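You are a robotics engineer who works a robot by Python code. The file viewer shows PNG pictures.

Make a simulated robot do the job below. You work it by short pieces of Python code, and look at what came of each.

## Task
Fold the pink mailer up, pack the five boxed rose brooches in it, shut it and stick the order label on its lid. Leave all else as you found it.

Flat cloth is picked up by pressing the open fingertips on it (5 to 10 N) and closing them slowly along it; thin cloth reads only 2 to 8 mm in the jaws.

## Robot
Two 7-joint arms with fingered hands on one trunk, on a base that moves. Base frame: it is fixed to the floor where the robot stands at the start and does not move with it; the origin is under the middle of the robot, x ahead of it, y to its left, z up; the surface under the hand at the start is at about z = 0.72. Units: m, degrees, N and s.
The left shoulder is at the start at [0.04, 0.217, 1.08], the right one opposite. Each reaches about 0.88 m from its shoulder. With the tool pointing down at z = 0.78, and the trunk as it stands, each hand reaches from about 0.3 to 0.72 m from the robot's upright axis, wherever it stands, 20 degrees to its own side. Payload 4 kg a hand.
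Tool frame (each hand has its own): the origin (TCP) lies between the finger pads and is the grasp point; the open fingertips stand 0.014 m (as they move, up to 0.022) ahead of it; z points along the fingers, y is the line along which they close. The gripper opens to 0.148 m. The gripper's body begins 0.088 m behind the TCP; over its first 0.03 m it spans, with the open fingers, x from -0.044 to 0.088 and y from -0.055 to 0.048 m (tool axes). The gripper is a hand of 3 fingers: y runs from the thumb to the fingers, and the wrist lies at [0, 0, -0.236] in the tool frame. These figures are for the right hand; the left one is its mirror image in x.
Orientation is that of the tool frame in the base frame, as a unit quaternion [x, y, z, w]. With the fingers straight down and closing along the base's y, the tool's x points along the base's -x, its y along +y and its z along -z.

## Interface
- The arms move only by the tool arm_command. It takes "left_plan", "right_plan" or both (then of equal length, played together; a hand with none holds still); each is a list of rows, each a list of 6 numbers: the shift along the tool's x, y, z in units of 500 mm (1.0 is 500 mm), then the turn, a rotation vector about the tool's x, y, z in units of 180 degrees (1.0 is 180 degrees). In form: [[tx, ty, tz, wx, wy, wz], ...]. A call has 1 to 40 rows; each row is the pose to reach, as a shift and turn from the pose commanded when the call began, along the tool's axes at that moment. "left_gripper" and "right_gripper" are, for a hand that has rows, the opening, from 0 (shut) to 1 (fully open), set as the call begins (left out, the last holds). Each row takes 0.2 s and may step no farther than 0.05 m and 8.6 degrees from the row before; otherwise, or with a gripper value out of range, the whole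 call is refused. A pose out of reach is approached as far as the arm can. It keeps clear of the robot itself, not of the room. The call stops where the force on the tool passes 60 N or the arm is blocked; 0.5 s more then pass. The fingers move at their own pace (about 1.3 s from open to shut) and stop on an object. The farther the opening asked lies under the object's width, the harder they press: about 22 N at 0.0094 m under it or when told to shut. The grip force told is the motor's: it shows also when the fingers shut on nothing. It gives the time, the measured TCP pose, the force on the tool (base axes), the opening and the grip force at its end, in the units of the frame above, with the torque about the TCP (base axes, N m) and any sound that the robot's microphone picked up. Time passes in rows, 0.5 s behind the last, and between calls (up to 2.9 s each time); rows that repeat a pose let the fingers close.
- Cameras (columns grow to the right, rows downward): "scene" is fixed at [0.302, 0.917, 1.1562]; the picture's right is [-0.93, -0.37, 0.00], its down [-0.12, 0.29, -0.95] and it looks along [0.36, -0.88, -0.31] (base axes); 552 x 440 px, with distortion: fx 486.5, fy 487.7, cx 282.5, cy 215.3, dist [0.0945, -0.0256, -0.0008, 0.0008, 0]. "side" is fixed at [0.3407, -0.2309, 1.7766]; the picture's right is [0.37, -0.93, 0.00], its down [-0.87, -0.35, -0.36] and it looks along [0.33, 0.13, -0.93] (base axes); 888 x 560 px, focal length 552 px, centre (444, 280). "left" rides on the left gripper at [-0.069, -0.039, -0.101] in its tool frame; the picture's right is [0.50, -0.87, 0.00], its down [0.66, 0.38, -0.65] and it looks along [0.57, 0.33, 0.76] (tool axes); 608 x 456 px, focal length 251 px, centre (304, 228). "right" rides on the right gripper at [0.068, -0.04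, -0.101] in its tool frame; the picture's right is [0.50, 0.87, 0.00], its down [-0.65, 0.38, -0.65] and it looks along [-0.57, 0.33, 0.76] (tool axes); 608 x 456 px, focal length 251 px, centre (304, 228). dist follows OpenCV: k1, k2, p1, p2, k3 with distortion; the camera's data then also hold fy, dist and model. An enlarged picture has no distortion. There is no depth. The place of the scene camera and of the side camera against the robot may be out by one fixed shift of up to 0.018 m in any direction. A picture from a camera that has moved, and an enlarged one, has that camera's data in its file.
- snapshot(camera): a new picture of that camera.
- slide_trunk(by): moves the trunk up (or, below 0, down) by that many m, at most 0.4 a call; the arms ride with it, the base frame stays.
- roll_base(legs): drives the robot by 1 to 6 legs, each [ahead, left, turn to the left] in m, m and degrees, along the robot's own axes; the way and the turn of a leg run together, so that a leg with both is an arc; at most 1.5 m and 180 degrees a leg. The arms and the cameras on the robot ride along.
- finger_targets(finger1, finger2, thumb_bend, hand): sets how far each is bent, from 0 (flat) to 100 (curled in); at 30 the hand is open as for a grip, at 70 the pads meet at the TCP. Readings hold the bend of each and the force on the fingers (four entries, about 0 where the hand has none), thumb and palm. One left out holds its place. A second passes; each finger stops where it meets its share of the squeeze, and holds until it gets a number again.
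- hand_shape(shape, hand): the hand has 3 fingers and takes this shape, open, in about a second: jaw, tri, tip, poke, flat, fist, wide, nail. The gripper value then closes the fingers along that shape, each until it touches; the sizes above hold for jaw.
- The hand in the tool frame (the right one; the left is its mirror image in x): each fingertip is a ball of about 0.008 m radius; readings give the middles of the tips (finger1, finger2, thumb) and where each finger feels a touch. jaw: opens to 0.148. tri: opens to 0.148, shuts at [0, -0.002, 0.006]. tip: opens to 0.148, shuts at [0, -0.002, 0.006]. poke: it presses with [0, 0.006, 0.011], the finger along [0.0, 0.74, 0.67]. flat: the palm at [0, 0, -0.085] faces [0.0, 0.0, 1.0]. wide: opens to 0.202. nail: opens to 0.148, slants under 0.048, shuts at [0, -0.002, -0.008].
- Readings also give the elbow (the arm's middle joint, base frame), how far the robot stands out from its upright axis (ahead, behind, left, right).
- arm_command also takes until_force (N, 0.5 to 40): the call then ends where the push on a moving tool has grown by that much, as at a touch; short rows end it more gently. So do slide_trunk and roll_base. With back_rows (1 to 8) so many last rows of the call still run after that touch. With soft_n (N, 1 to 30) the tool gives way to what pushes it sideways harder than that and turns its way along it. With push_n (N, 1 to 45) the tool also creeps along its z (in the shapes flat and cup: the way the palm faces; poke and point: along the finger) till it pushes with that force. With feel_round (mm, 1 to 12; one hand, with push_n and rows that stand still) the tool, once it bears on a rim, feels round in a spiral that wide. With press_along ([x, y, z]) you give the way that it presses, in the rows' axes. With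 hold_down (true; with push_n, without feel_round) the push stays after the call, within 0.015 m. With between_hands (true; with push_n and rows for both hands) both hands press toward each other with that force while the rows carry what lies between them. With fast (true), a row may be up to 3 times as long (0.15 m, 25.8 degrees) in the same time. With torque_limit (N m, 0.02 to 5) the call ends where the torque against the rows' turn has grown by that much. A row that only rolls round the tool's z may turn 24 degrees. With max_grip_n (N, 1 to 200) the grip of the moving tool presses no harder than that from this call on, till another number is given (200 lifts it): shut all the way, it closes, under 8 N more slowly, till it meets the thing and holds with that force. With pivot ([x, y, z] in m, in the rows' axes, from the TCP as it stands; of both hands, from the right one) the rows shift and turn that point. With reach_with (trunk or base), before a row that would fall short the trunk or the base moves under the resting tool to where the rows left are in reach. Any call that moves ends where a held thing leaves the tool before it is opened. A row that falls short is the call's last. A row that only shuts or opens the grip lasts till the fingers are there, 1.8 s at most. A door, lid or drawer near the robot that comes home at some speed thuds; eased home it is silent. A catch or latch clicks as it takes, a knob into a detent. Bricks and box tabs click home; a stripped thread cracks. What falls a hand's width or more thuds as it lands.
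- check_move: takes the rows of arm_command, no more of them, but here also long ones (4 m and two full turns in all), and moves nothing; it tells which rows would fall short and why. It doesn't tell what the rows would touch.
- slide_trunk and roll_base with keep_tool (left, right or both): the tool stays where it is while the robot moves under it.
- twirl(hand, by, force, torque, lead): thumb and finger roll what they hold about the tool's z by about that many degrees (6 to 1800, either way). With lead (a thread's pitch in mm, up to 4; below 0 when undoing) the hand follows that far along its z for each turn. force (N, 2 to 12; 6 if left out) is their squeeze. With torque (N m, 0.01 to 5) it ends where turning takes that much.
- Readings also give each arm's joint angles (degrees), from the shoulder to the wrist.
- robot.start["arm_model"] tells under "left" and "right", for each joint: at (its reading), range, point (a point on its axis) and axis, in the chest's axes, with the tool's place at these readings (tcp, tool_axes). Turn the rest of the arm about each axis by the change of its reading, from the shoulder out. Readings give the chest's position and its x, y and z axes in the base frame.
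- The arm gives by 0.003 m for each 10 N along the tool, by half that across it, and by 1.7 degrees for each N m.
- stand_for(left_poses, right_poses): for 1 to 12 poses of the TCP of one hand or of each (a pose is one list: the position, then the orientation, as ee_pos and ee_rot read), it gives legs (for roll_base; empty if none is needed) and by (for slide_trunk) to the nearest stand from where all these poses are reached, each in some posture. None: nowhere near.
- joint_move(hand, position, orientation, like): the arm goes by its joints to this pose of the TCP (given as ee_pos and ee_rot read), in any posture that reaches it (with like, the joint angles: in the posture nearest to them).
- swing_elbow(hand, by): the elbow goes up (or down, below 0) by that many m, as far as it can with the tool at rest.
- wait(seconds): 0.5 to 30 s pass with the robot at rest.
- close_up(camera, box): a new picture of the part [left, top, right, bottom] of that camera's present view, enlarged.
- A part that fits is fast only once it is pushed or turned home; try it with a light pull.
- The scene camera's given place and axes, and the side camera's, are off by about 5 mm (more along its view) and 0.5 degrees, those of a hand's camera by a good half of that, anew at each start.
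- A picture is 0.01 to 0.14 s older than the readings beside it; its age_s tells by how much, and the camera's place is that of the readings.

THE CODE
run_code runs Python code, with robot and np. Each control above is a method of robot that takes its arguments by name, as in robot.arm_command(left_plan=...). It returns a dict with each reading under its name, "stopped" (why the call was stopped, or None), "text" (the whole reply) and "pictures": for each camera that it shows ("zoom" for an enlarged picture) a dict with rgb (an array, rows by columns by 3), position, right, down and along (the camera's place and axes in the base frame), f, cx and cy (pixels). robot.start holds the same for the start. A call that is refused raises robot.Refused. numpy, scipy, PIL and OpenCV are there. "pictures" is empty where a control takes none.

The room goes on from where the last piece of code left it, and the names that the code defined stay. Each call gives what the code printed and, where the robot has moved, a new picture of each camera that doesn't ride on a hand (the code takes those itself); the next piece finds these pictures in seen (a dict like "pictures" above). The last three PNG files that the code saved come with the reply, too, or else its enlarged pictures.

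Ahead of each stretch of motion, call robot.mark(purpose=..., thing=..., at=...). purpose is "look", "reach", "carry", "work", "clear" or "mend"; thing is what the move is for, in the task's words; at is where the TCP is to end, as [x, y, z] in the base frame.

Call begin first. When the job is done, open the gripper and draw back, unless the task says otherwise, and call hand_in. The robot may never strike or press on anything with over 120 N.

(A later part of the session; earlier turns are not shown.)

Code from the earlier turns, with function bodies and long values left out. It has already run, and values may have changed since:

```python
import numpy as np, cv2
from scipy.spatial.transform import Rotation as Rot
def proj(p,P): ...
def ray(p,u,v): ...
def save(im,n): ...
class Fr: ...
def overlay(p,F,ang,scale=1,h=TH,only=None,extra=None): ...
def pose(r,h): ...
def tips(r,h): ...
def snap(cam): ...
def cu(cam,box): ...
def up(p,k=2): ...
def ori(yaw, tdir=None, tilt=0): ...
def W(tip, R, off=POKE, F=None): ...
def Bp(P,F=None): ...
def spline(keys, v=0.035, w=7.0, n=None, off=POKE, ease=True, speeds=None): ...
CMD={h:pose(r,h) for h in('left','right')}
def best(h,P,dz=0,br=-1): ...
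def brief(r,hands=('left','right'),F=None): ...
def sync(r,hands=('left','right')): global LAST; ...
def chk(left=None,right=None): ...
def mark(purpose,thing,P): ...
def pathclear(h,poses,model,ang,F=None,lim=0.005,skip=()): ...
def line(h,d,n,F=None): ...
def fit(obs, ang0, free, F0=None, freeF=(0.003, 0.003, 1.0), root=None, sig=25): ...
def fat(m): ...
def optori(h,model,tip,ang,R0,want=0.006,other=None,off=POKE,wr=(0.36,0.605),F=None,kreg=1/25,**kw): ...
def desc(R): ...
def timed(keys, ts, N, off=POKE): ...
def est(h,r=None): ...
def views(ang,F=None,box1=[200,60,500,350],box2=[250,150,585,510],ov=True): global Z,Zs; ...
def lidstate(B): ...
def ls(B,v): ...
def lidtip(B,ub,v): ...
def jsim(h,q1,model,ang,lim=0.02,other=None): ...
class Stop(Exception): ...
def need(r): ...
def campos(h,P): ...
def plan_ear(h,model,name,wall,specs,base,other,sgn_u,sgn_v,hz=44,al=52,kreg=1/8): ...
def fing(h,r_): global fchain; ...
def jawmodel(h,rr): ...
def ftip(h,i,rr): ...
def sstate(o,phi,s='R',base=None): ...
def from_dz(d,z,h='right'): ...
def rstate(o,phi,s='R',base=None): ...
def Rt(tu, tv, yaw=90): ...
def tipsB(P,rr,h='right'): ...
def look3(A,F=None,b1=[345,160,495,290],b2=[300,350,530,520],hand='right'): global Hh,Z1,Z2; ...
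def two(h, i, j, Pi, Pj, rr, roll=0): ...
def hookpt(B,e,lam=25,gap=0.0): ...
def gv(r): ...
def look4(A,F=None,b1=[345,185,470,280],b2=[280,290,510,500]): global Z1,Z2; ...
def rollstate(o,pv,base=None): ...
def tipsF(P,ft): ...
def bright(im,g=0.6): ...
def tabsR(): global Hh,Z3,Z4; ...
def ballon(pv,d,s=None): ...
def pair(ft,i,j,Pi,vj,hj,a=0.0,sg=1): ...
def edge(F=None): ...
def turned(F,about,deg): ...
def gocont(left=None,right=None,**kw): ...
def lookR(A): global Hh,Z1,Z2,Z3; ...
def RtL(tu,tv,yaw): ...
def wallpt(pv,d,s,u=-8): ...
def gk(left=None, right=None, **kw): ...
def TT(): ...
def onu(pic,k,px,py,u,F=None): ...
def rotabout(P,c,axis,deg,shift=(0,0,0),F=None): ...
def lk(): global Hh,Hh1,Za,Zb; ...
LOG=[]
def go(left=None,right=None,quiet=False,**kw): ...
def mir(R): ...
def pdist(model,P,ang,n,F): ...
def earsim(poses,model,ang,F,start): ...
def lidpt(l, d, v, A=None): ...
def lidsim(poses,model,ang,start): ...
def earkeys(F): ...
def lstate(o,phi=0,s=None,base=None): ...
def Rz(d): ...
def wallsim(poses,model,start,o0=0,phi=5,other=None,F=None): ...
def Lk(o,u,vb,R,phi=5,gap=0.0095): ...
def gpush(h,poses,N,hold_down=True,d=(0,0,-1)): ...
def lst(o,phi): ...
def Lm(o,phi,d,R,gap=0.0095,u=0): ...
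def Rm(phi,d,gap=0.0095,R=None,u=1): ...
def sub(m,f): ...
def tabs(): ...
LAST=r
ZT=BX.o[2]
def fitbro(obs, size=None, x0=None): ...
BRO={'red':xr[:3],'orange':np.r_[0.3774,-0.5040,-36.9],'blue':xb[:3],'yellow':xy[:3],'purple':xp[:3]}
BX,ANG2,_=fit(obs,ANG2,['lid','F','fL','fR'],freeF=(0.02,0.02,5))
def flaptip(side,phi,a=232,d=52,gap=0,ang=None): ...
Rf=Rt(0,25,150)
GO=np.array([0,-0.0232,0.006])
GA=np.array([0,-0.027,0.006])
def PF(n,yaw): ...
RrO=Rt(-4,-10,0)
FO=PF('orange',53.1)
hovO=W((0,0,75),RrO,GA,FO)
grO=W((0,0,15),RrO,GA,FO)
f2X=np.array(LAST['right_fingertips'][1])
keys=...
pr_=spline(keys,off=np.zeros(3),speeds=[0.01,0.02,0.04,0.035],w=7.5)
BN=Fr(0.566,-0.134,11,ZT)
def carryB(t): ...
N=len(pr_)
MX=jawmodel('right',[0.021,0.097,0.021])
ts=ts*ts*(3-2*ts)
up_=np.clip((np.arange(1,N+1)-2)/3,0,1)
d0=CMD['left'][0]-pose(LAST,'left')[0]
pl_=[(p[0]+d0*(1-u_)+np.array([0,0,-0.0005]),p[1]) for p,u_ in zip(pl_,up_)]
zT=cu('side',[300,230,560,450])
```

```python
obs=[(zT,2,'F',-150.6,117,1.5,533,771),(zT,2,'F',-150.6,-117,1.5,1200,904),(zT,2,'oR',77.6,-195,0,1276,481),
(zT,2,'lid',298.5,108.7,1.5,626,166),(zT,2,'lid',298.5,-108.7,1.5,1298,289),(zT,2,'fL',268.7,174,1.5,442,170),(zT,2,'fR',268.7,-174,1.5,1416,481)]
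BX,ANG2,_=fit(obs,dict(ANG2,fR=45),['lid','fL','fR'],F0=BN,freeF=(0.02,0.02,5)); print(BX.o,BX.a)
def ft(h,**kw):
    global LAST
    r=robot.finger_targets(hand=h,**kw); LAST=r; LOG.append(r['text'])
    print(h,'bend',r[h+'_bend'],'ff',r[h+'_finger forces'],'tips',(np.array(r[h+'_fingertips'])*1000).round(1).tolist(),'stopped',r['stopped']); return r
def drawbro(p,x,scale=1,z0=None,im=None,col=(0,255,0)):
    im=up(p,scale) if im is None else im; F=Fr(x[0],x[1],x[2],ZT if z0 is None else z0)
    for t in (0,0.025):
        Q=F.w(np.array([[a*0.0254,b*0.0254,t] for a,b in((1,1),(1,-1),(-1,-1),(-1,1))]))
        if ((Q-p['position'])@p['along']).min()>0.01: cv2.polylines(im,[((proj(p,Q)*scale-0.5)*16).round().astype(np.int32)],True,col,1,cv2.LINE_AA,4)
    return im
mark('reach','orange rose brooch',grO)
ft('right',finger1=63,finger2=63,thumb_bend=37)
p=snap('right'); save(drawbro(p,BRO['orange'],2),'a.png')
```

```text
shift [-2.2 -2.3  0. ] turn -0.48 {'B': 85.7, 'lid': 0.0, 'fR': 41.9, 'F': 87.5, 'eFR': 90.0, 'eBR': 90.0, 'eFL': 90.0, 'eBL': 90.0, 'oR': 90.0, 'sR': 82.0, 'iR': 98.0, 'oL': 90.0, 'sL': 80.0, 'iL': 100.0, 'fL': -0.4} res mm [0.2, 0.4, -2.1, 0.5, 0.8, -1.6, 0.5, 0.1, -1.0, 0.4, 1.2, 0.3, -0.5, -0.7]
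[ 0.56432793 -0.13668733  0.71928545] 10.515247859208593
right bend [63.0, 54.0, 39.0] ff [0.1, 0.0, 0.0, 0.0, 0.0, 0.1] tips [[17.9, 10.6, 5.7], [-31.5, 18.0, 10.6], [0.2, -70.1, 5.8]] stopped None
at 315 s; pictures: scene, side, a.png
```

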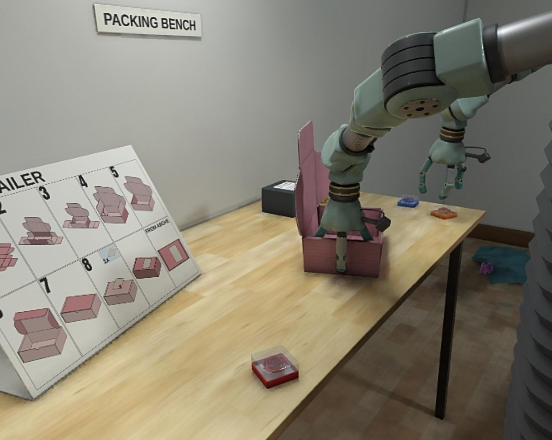

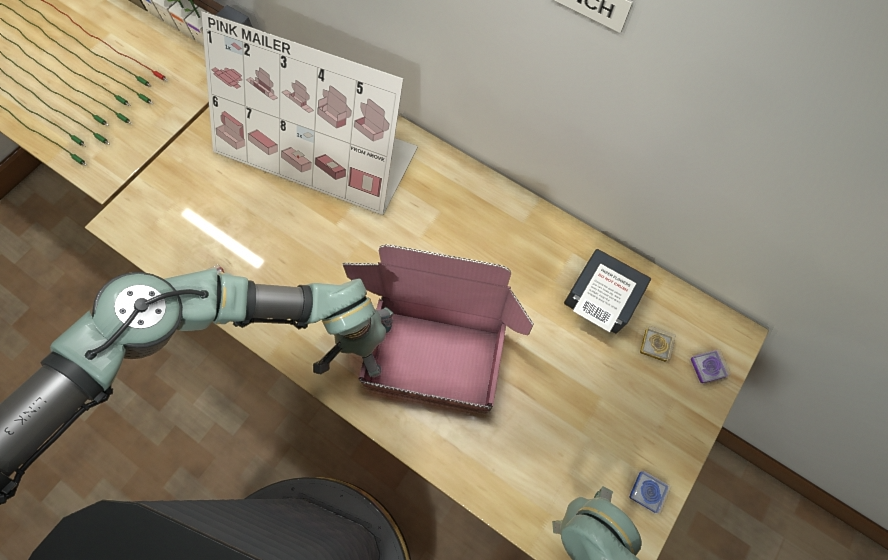

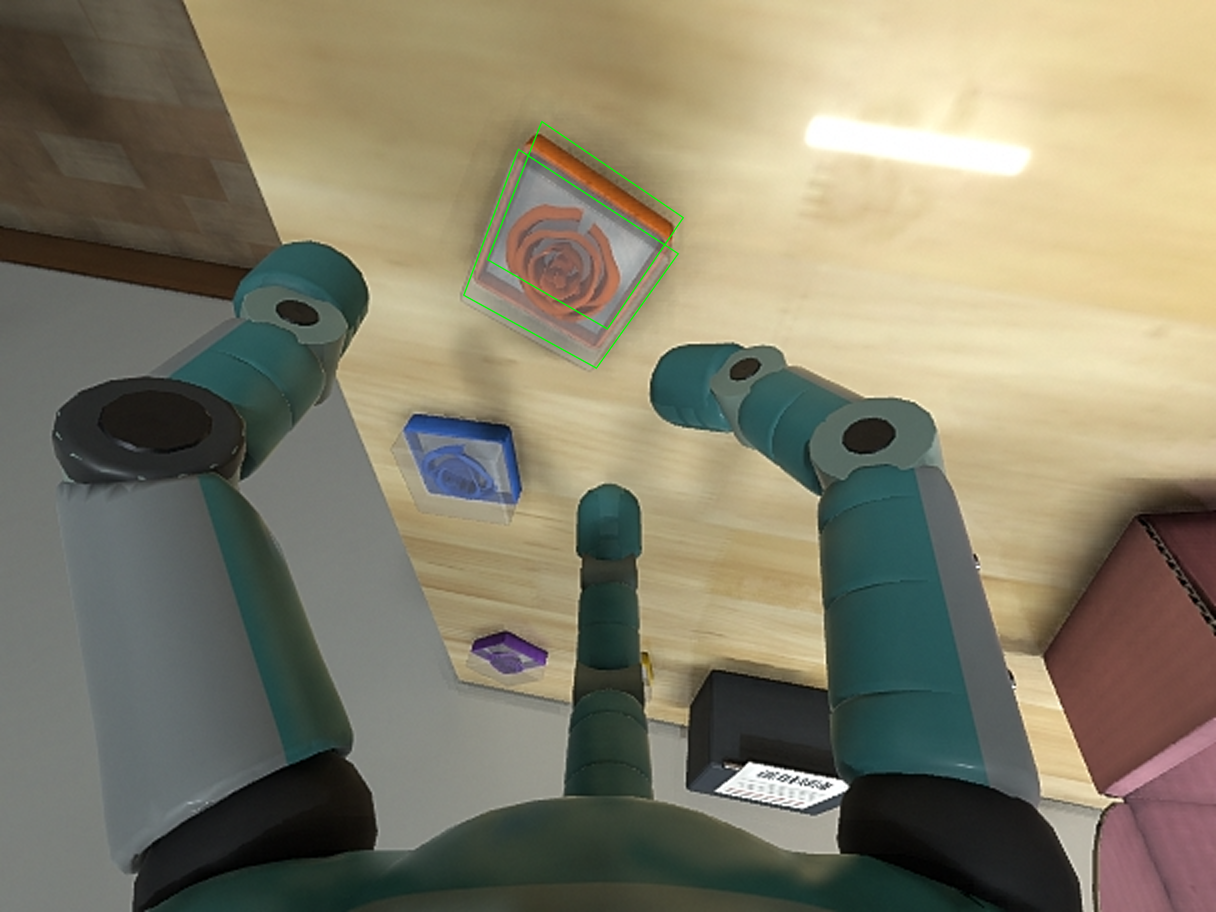

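```python
zh=cu('right',[210,50,370,190]); save(drawbro(zh,BRO['orange'],2),'a.png')
F_=Fr(*BRO['orange'],ZT)
print([(a,b,t,(proj(zh,F_.w(np.array([a*0.0254,b*0.0254,t*0.025])))*2).round().tolist()) for t in (0,1) for a,b in((1,1),(1,-1),(-1,-1),(-1,1))])
# red: left hand, placed with fingers in front (yaw 180), top leaning inward
RlR=Rt(-5,10,180); FR_=PF('red',-129.4-180)
hovR=W((0,0,75),RlR,GA,FR_); grR=W((0,0,15),RlR,GA,FR_)
print(best('left',hovR,br=1),best('left',grR,br=1),best('left',grR,br=-1))
fmL_=(ftip('left',0,0.045)+ftip('left',1,0.045))/2
pl0=BX.l(CMD['left'][0])*1000; print(pl0)
keys=[CMD['left'],W((0,99,21),ori(-90,-90,0),fmL_),W((-2,97,45),ori(-90,-90,0),fmL_),W((-8,100,100),ori(-92,-90,0),fmL_),(np.array([0.53,0.10,0.85]),Rz(0)@ori(-98,-90,0)),hovR]
pl_=spline(keys,off=np.zeros(3),speeds=[0.003,0.016,0.03,0.04,0.042])
print(len(pl_),chk(pl_),pathclear('left',pl_,jawmodel('left',0.05),ANG2,lim=0.008))
```

```text
[(1, 1, 0, [697.0, 746.0]), (1, -1, 0, [307.0, 520.0]), (-1, -1, 0, [484.0, 70.0]), (-1, 1, 0, [945.0, 383.0]), (1, 1, 1, [661.0, 873.0]), (1, -1, 1, [230.0, 636.0]), (-1, -1, 1, [407.0, 161.0]), (-1, 1, 1, [928.0, 501.0])]
([76, 37, -103, 65, -115, 91, 53], 44) ([70, 32, -104, 55, -113, 85, 50], 43) ([66, 33, -94, 55, 112, -90, -78], 52)
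[  1.70129273 133.11078643  23.91454581]
19 every row is in reach
left fingertips at the last pose, as now bent (base frame): [[0.481, 0.324, 0.806], [0.541, 0.274, 0.793], [0.525, 0.314, 0.802]] {'base:f1tip': (5.6, 0), 'base:f2tip': (6.0, 0), 'eBL:f2prox': (4.1, 0), 'eBL:f2dist': (-1.0, 0), 'eBL:f2tip': (-1.4, 0), 'eBL:f2mid': (1.2, 0), 'eFL:f1tip': (-0.2, 0), 'eFL:f1dist': (0.2, 0), 'eFL:f1prox': (5.6, 0), 'eFL:f1mid': (2.5, 0), 'oL:f2prox': (6.3, 0), 'oL:f1tip': (2.8, 0), 'oL:f1mid': (5.5, 0), 'oL:f1prox': (7.3, 0), 'oL:f2tip': (1.6, 0), 'oL:f2dist': (2.0, 0), 'oL:f1dist': (3.2, 0), 'oL:f2mid': (4.2, 0), 'sL:f2prox': (1.0, 0), 'sL:f1prox': (1.9, 0), 'iL:f2prox': (0.1, 0), 'iL:f1tip': (-3.6, 0), 'iL:f1mid': (-0.9, 0), 'iL:f1prox': (1.3, 0), 'iL:f2tip': (-4.8, 0), 'iL:f2dist': (-4.4, 0), 'iL:f1dist': (-3.2, 0), 'iL:f2mid': (-2.2, 0), 'table:thtip': (7.7, 0), 'sL:f1tip': (7.6, 7)}
at 315 s; pictures: scene, side, a.png
```

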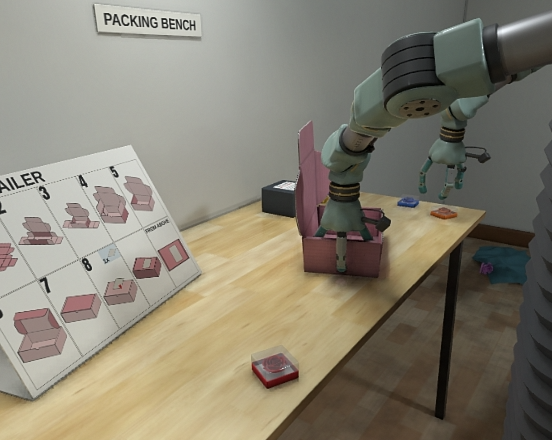

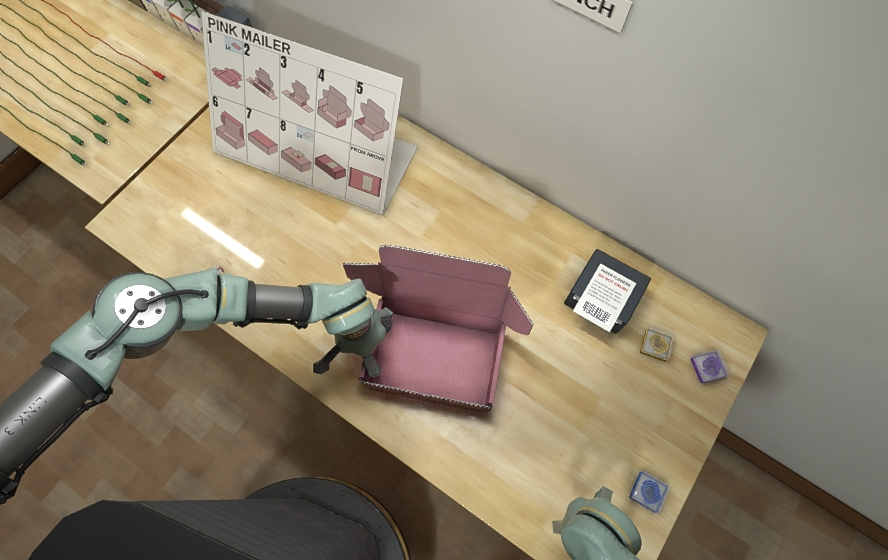

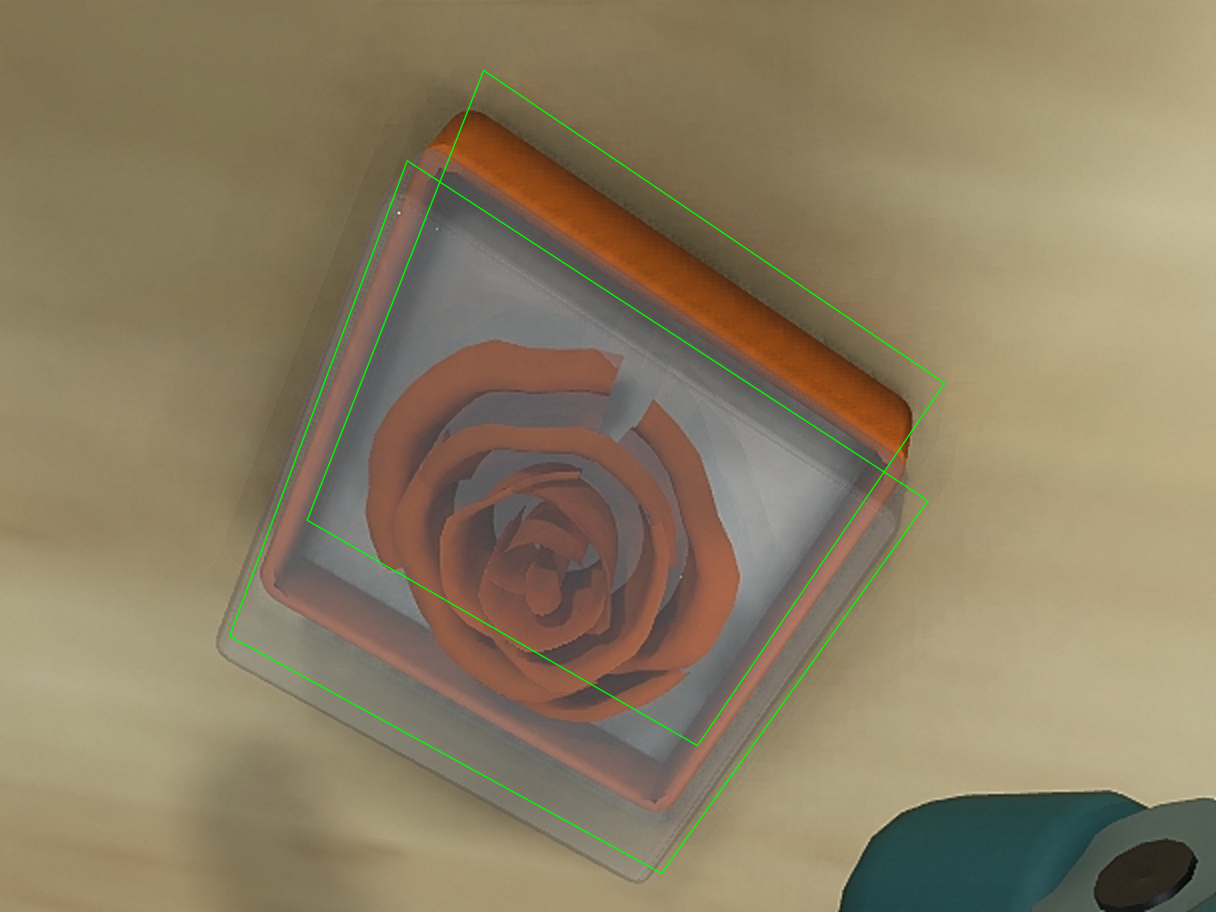

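```python
xh=fitbro([(zh,2,1,1,1,641,888),(zh,2,1,-1,1,211,652),(zh,2,-1,-1,0,464,102),(zh,2,-1,1,0,920,406),(zh,2,-1,1,1,903,515),(zh,2,-1,-1,1,388,190)],size=(0.0508,0.025))
BRO['orange']=0.3*BRO['orange']+0.7*np.r_[xh[:2],(xh[2]+36.9+45)%90-45-36.9]; print(BRO['orange'])
FO=PF('orange',BRO['orange'][2]+90); grO=W((0,0,15),RrO,GA,FO)
keys=[CMD['left'],W((0,100,20.5),ori(-90,-90,0),fmL_),W((-2,98,45),ori(-90,-90,0),fmL_),W((-8,98,106),ori(-92,-90,0),fmL_),(np.array([0.53,0.10,0.855]),ori(-98,-90,0)),hovR]
pl_=spline(keys,off=np.zeros(3),speeds=[0.003,0.016,0.03,0.04,0.042])
pr_=spline([CMD['right'],W((0,0,45),RrO,GA,FO),grO],n=9,off=GA); pr_=[CMD['right']]*(len(pl_)-9)+pr_
mark('reach','red rose brooch',hovR)
r=gk(pl_,pr_,left_gripper=gv(0.05),max_grip_n=12); TT()
mark('reach','red rose brooch',grR)
ft('left',finger1=63,finger2=63,thumb_bend=37)
p=snap('right'); pL=snap('left'); save(np.concatenate([drawbro(pL,BRO['red'],1.5),drawbro(p,BRO['orange'],1.5)],1),'a.png')
```

```text
[  0.3793  -0.5065 -36.9654] res 0.71
[  0.37871397  -0.5057207  -36.94580474]
t 319.1 stopped: None chest z 1.2264
  left thumb [ 82.4 486.9  73.5] tcp [ 45.5 454.2  83.1] F [ 1.1 -0.7 -0.4] ff [0.1, 0.0, 0.0, 0.0, 0.0, 0.1] q [87, 34, -126, 68, -95, 76, 58] w 0.0848 err 3.7 0.3
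  right thumb [-285.3 -358.6   19.6] tcp [-233.2 -309.5   19.8] F [ 0.2 -0.2 -0.2] ff [0.0, 0.0, 0.0, 0.0, 0.1, 0.1] q [65, 69, -108, 98, 75, -63, 9] w 0.0699 err 3.1 0.4
  > left joints allow a turn about the tool's z of: [230.0, -110.0]
  > right joints allow a turn about the tool's z of: [160.0, -180.0]
left [[-1.1, 471.4, 86.7], [52.9, 405.3, 71.8], [82.4, 486.9, 73.5]] [47.0, 47.0, 47.0]
right [[-237.1, -290.6, 10.3], [-213.1, -318.3, 16.0], [-285.3, -358.6, 19.6]] [63.0, 63.0, 38.0]
left bend [59.0, 59.0, 39.0] ff [0.0, 0.0, 0.0, 0.1, 0.0, 0.1] tips [[-25.3, 14.9, 6.2], [24.2, 14.2, 6.9], [-0.2, -70.8, 5.7]] stopped None
at 320 s; pictures: scene, side, a.png
```

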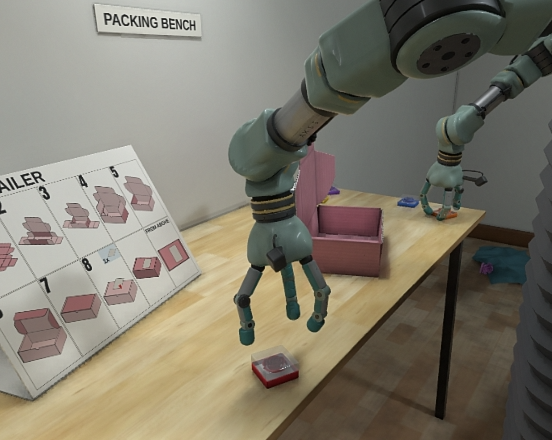

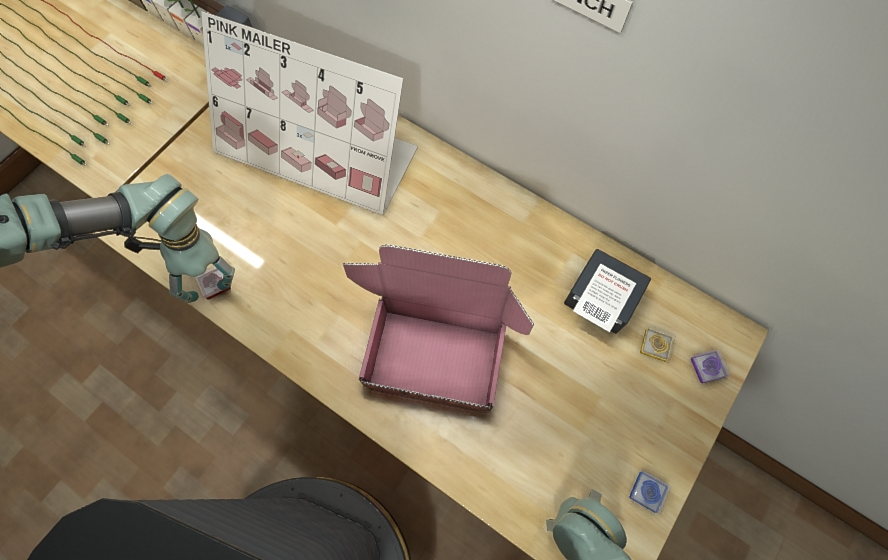

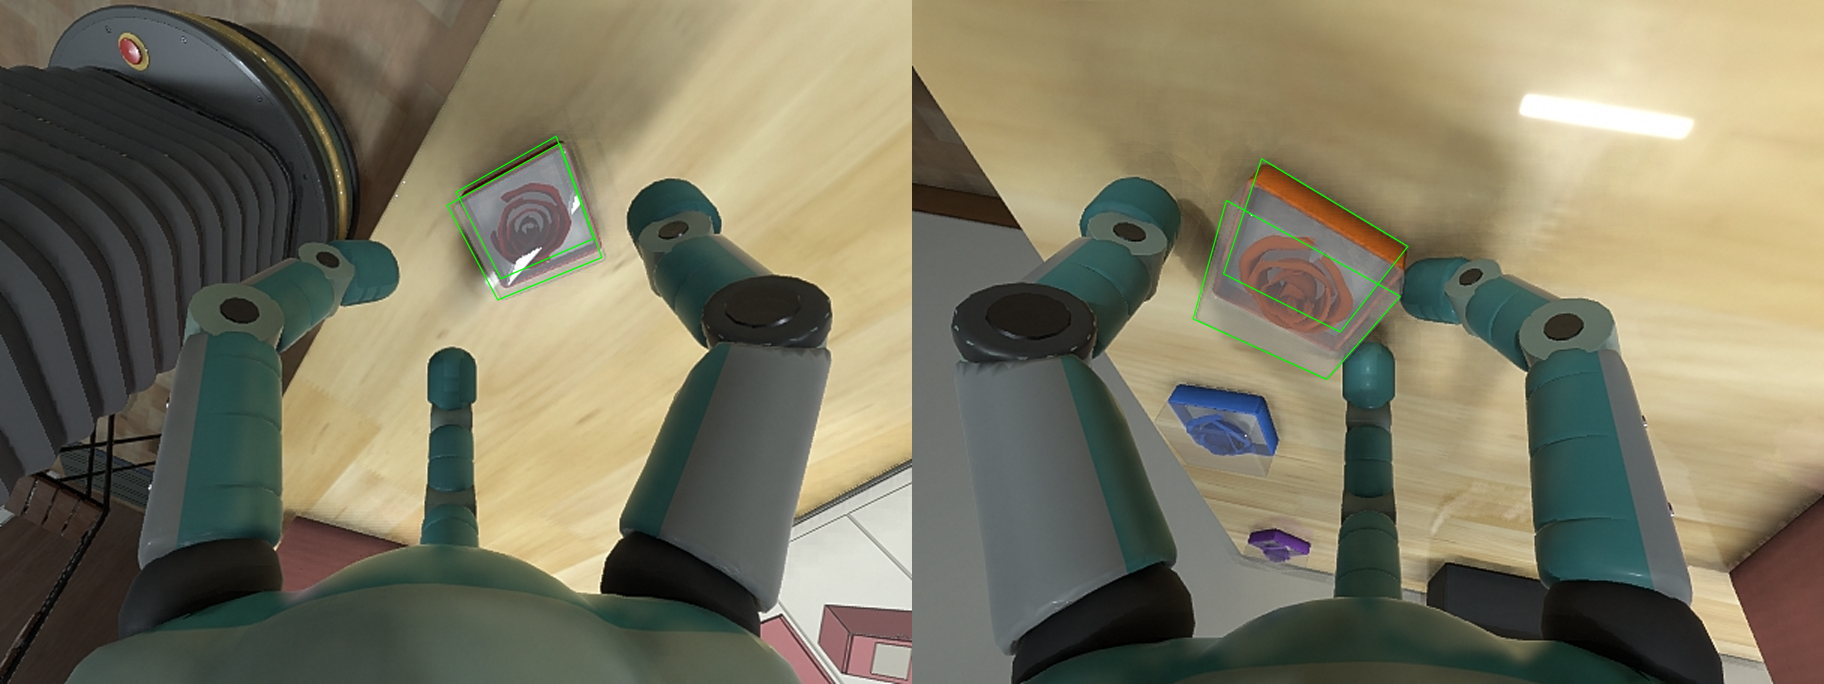

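```python
print([np.round((pose(LAST,h)[0]-CMD[h][0])*1000,1) for h in('left','right')]); sync(LAST)
print('tips in piece frame',(FO.l(tips(LAST,'right'))*1000).round(1).tolist())
mark('reach','orange rose brooch',CMD['right'])
ft('right',thumb_bend=56); brief(LAST)
print('tips in piece frame',(FO.l(tips(LAST,'right'))*1000).round(1).tolist())
zh=cu('left',[280,70,430,215]); save(drawbro(zh,BRO['red'],2),'a.png')
F_=Fr(*BRO['red'],ZT)
print([(a,b,t,(proj(zh,F_.w(np.array([a*0.0254,b*0.0254,t*0.025])))*2).round().tolist()) for t in (0,1) for a,b in((1,1),(1,-1),(-1,-1),(-1,1))])
save(up(cu('right',[110,80,380,290]),2),'b.png')
```

```text
[array([-3.5,  0.3, -0.3]), array([-2.8,  0. ,  0.8])]
tips in piece frame [[35.7, 19.6, 10.3], [34.6, -16.9, 16.0], [-45.8, 2.1, 19.6]]
right bend [62.0, 62.0, 52.0] ff [7.5, 6.0, 0.0, 0.0, 12.5, 0.0] tips [[17.7, 14.0, 7.5], [-18.1, 12.9, 5.7], [0.1, -49.5, 8.5]] stopped None
t 321.7 stopped: None chest z 1.2264
  left thumb [ 98.9 502.2  70.9] tcp [ 45.7 454.5  82.9] F [ 0.6 -0.2  1.1] ff [0.1, 0.1, 0.1, 0.0, 0.0, 0.1] q [87, 34, -126, 68, -95, 76, 58] w 0.0694 err 0.1 0.2
  right thumb [-268.5 -343.7   16.2] tcp [-232.5 -309.    20.8] F [ 0.3 -0.3  3.1] ff [7.5, 6.0, 0.0, 0.0, 12.5, 0.0] q [65, 69, -108, 98, 75, -63, 9] w 0.0503 err 1.1 0.2
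  + left_mean force [0.1, 0.08, 0.14]
  + right_mean force [0.12, -0.19, 1.44]
  + right_touch [[0.0182, 0.0083, 0.0085], [-0.0182, 0.0072, 0.0056], [0.0007, -0.0442, 0.009]]
tips in piece frame [[39.5, 19.0, 9.3], [38.9, -15.9, 17.5], [-23.7, 1.8, 16.2]]
[(1, 1, 0, [866.0, 561.0]), (1, -1, 0, [476.0, 729.0]), (-1, -1, 0, [288.0, 366.0]), (-1, 1, 0, [707.0, 132.0]), (1, 1, 1, [899.0, 641.0]), (1, -1, 1, [463.0, 818.0]), (-1, -1, 1, [250.0, 422.0]), (-1, 1, 1, [723.0, 163.0])]
at 322 s; pictures: scene, side, a.png, b.png
```

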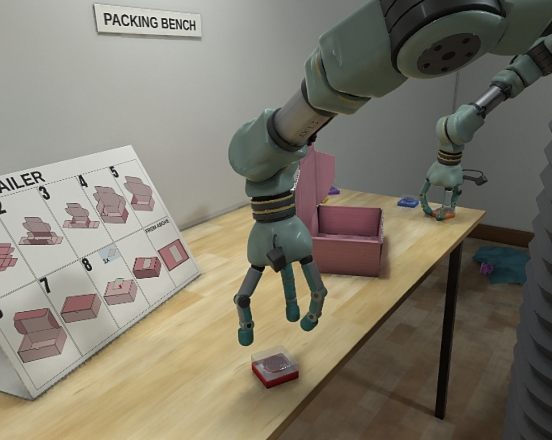

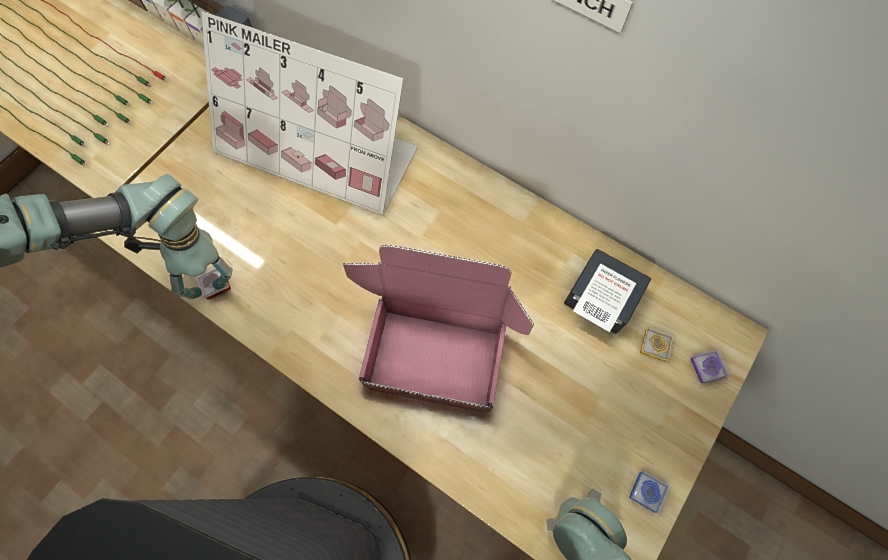

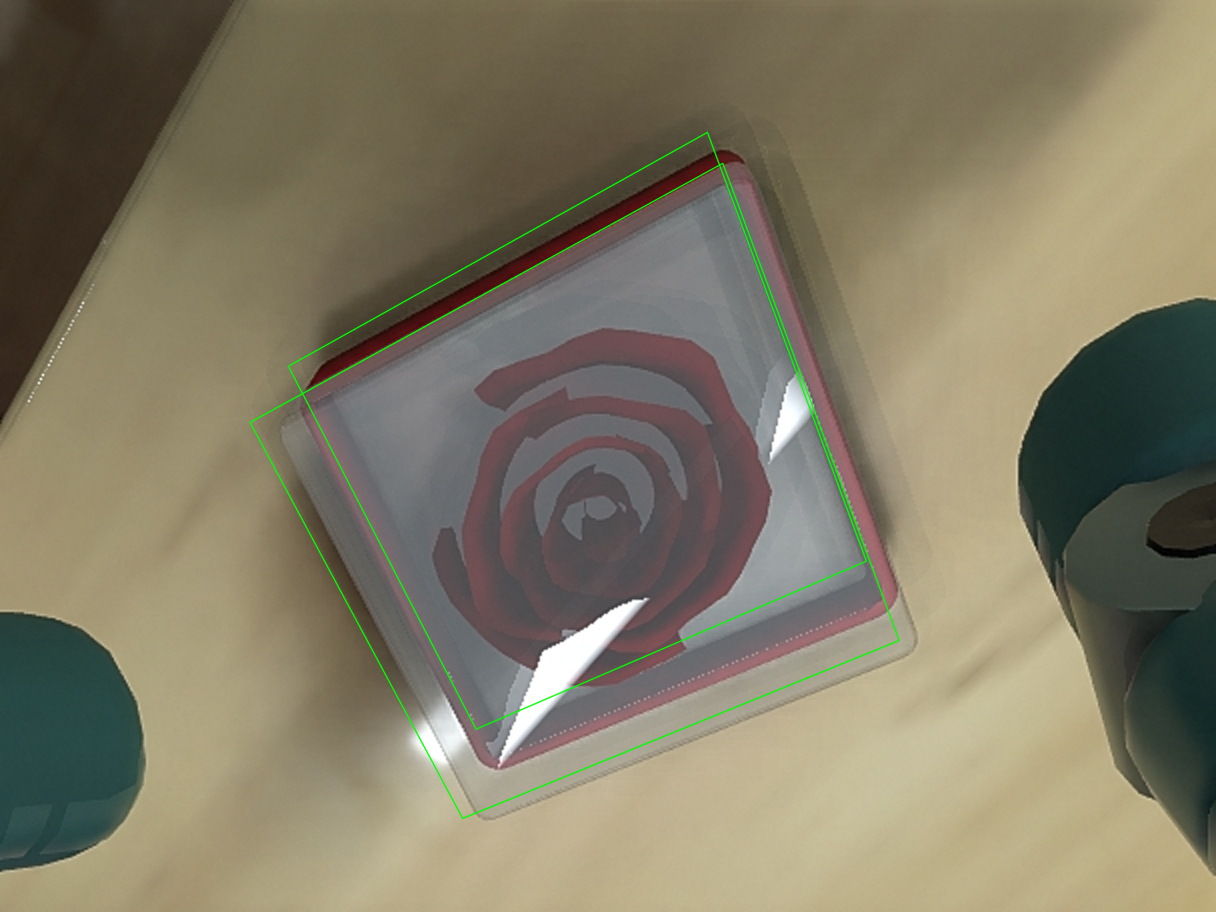

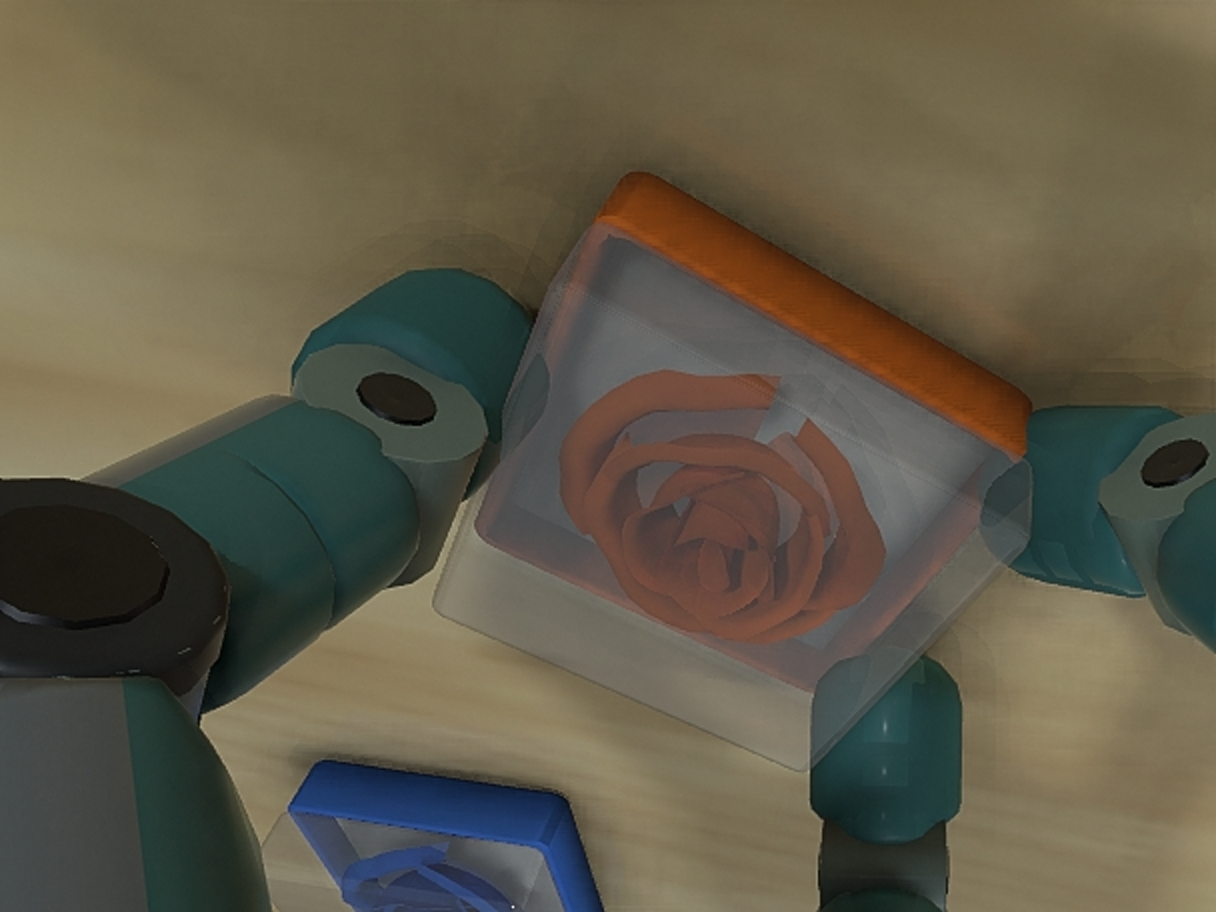

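```python
HELD={}
def grabbed(h,F,axis=0):
    T=F.l(tips(LAST,h)); c=np.zeros(3); c[axis]=(T[2,axis]+T[:2,axis].mean())/2
    p,R=pose(LAST,h); HELD[h]=(R.T@(F.w(c)-p),R.T@F.R); print('held shift',(c*1000).round(1),'tips',(T*1000).round(1).tolist())
def placeP(h,uvh,yaw=0,F=None):
    # TCP pose that puts the held box's bottom centre at uvh (mm) in frame F
    F=F or BX; o,Rr=HELD[h]; R=F.R@Rot.from_euler('z',yaw,degrees=True).as_matrix()@Rr.T
    return F.w(np.array(uvh)/1000)-R@o,R
grabbed('right',FO)
xh=fitbro([(zh,2,1,1,1,921,654),(zh,2,1,-1,1,483,825),(zh,2,-1,-1,1,275,418),(zh,2,-1,1,0,732,143),(zh,2,-1,-1,0,315,368)],size=(0.0508,0.025))
BRO['red']=0.3*BRO['red']+0.7*np.r_[xh[:2],(xh[2]+39.4+45)%90-45-39.4]; print(BRO['red'])
FR_=PF('red',BRO['red'][2]+90); grR=W((0,0,15.5),RlR,GA,FR_)
pl_=spline([CMD['left'],W((0,0,45),RlR,GA,FR_),grR],n=9,off=GA)
# right: lift and start to turn toward the placing yaw (robot frame; the base will turn with it)
FOl=Fr(0.40,-0.44,20,ZT)
pr_=spline([CMD['right'],placeP('right',(7,0,35),0,FO),placeP('right',(0,0,105),0,FOl)],n=9,off=GO)
print(chk(pl_,pr_))
mark('reach','red rose brooch',grR)
r=gk(pl_,pr_)
print('tips in piece frame',(FR_.l(tips(LAST,'left'))*1000).round(1).tolist())
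ft('left',thumb_bend=56); brief(LAST); grabbed('left',FR_)
save(np.concatenate([up(snap('left'),1.5),up(snap('right'),1.5)],1),'a.png')
```

```text
held shift [7.7 0.  0. ] tips [[39.5, 19.0, 9.3], [38.9, -15.9, 17.5], [-23.7, 1.8, 16.2]]
[  0.5483   0.3396 -40.3379] res 0.64
[  0.54749493   0.33949632 -40.06951392]
every row is in reach
left fingertips at the last pose, as now bent (base frame): [[0.512, 0.321, 0.742], [0.538, 0.298, 0.736], [0.578, 0.373, 0.732]]
right fingertips at the last pose, as now bent (base frame): [[0.425, -0.411, 0.834], [0.436, -0.444, 0.842], [0.372, -0.449, 0.84]]
t 324.1 stopped: None chest z 1.2243
  left thumb [106.5 497.9  11.4] tcp [ 52.6 451.1  23.9] F [ 0.1 -1.   0.6] ff [0.1, 0.0, 0.0, 0.0, 0.0, 0.0] q [79, 30, -124, 57, -93, 73, 54] w 0.0694 err 3.1 0.3
  right thumb [-247.6 -271.4  120.8] tcp [-198.5 -262.   125.8] F [-0.1  0.7  0.3] ff [4.7, 6.6, 0.0, 0.1, 11.3, 0.0] q [82, 66, -108, 107, 97, -89, 53] w 0.0506 err 0.7 0.4
  > left joints allow a turn about the tool's z of: [220.0, -120.0]
  > right joints allow a turn about the tool's z of: [120.0, -220.0]
  + right_touch [[0.0182, 0.0095, 0.0069], [-0.0184, 0.0081, 0.0058], [-0.0004, -0.0422, 0.0088]]
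tips in piece frame [[-37.3, 14.7, 22.7], [-38.0, -21.3, 15.8], [44.8, -2.4, 11.4]]
left bend [62.0, 62.0, 51.0] ff [5.9, 6.6, 0.0, 0.0, 12.3, 0.0] tips [[-18.3, 14.0, 5.4], [18.6, 13.5, 5.8], [0.1, -48.7, 8.2]] stopped None
t 325.3 stopped: None chest z 1.2243
  left thumb [ 88.6 482.7  11.3] tcp [ 52.6 451.3  23.7] F [ 0.1 -0.2  0.1] ff [5.9, 6.6, 0.0, 0.0, 12.3, 0.0] q [79, 30, -124, 57, -93, 73, 53] w 0.0509 err 2.9 0.3
  right thumb [-247.5 -271.4  120.8] tcp [-198.4 -262.   125.8] F [-0.6 -0.5 -0.9] ff [4.8, 6.5, 0.0, 0.0, 11.3, 0.0] q [82, 66, -108, 107, 97, -89, 53] w 0.0506 err 0.8 0.4
  + left_mean force [0.01, -0.14, 0.05]
  + left_touch [[-0.0179, 0.0084, 0.0056], [0.0178, 0.0086, 0.0062], [-0.0001, -0.0439, 0.0085]]
  + right_mean force [0.0, 0.07, -0.29]
  + right_touch [[0.017, 0.0089, 0.0075], [-0.0182, 0.0083, 0.0054], [0.0, -0.0431, 0.0092]]
held shift [-9.6  0.   0. ] tips [[-40.6, 14.7, 22.8], [-40.6, -21.6, 16.0], [21.4, -2.7, 11.3]]
at 325 s; pictures: scene, side, a.png
```

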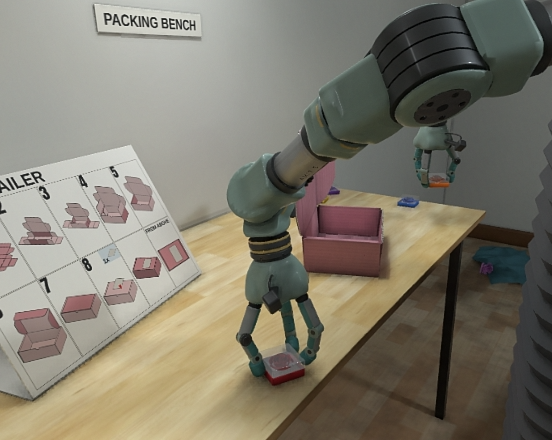

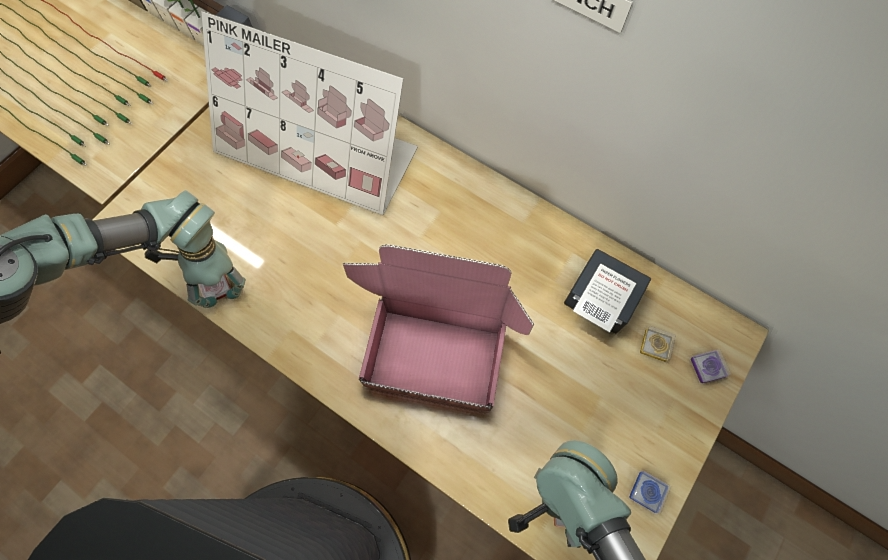

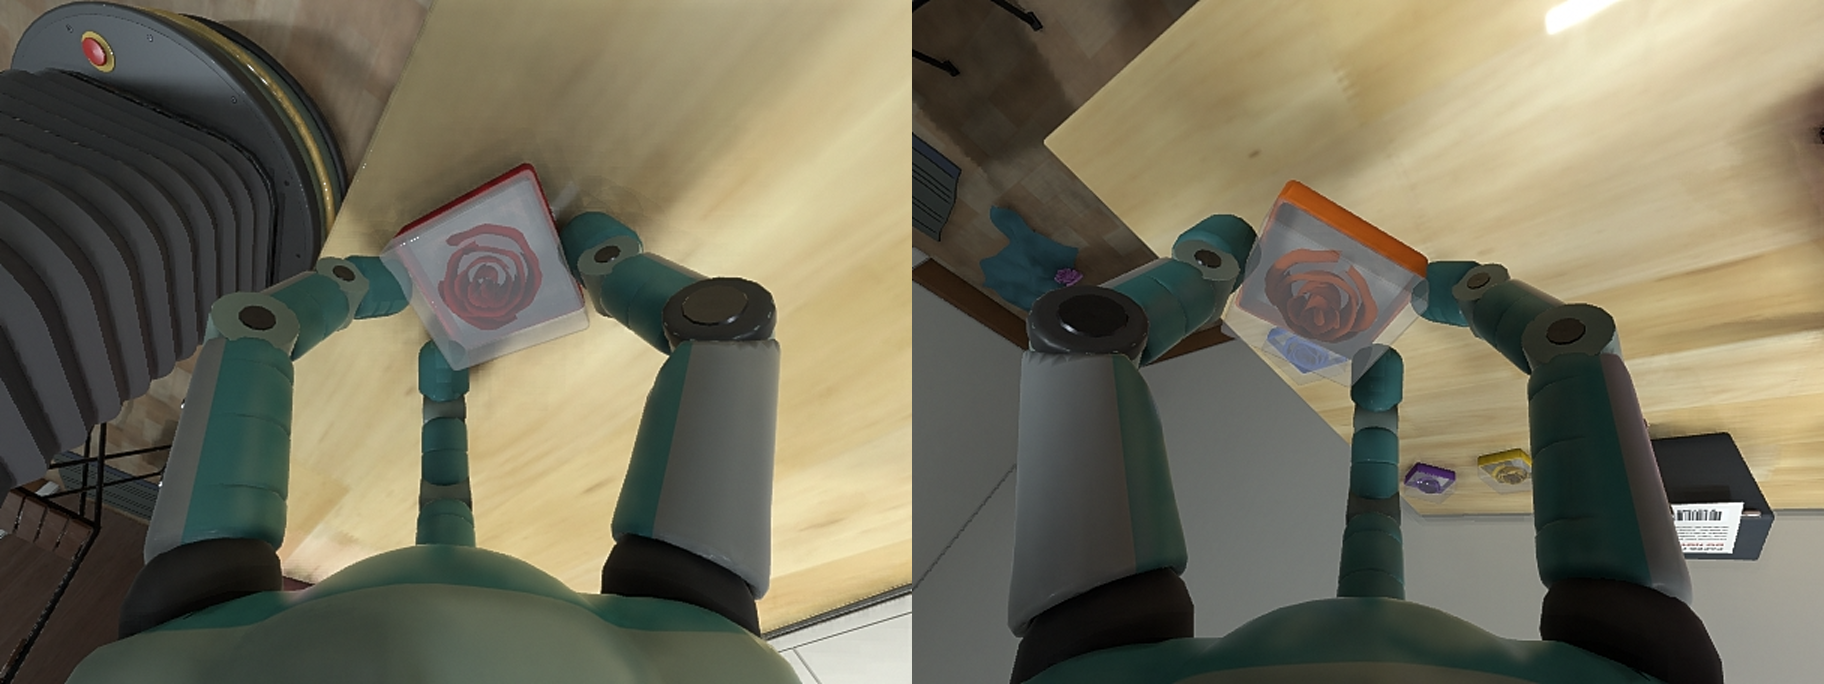

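```python
pL=snap('left')
def supp(p,px):
    o=p['position']; d=ray(p,*px); d=d[1] if isinstance(d,tuple) else d
    c=np.array([0.004,0]); t=(c-o[:2])@d[:2]/(d[:2]@d[:2]); X=o+t*d; n=X[:2]-c
    return round(np.linalg.norm(n),3),round(np.degrees(np.arctan2(n[1],n[0]))),round(X[2],3)
print([supp(pL,(x/1.5,y/1.5)) for x,y in [(5,520),(47,480),(100,437),(135,408),(172,372),(268,280)]])
zc=cu('scene',[440,150,552,440]); save(up(zc,2),'a.png'); save(up(pL,2),'b.png')
```

```text
[(np.float64(0.233), -33, np.float64(0.719)), (np.float64(0.229), -33, np.float64(0.674)), (np.float64(0.23), -33, np.float64(0.612)), (np.float64(0.23), -33, np.float64(0.561)), (np.float64(0.224), -34, np.float64(0.488)), (np.float64(0.202), -36, np.float64(0.198))]
at 325 s; pictures: a.png, b.png
```

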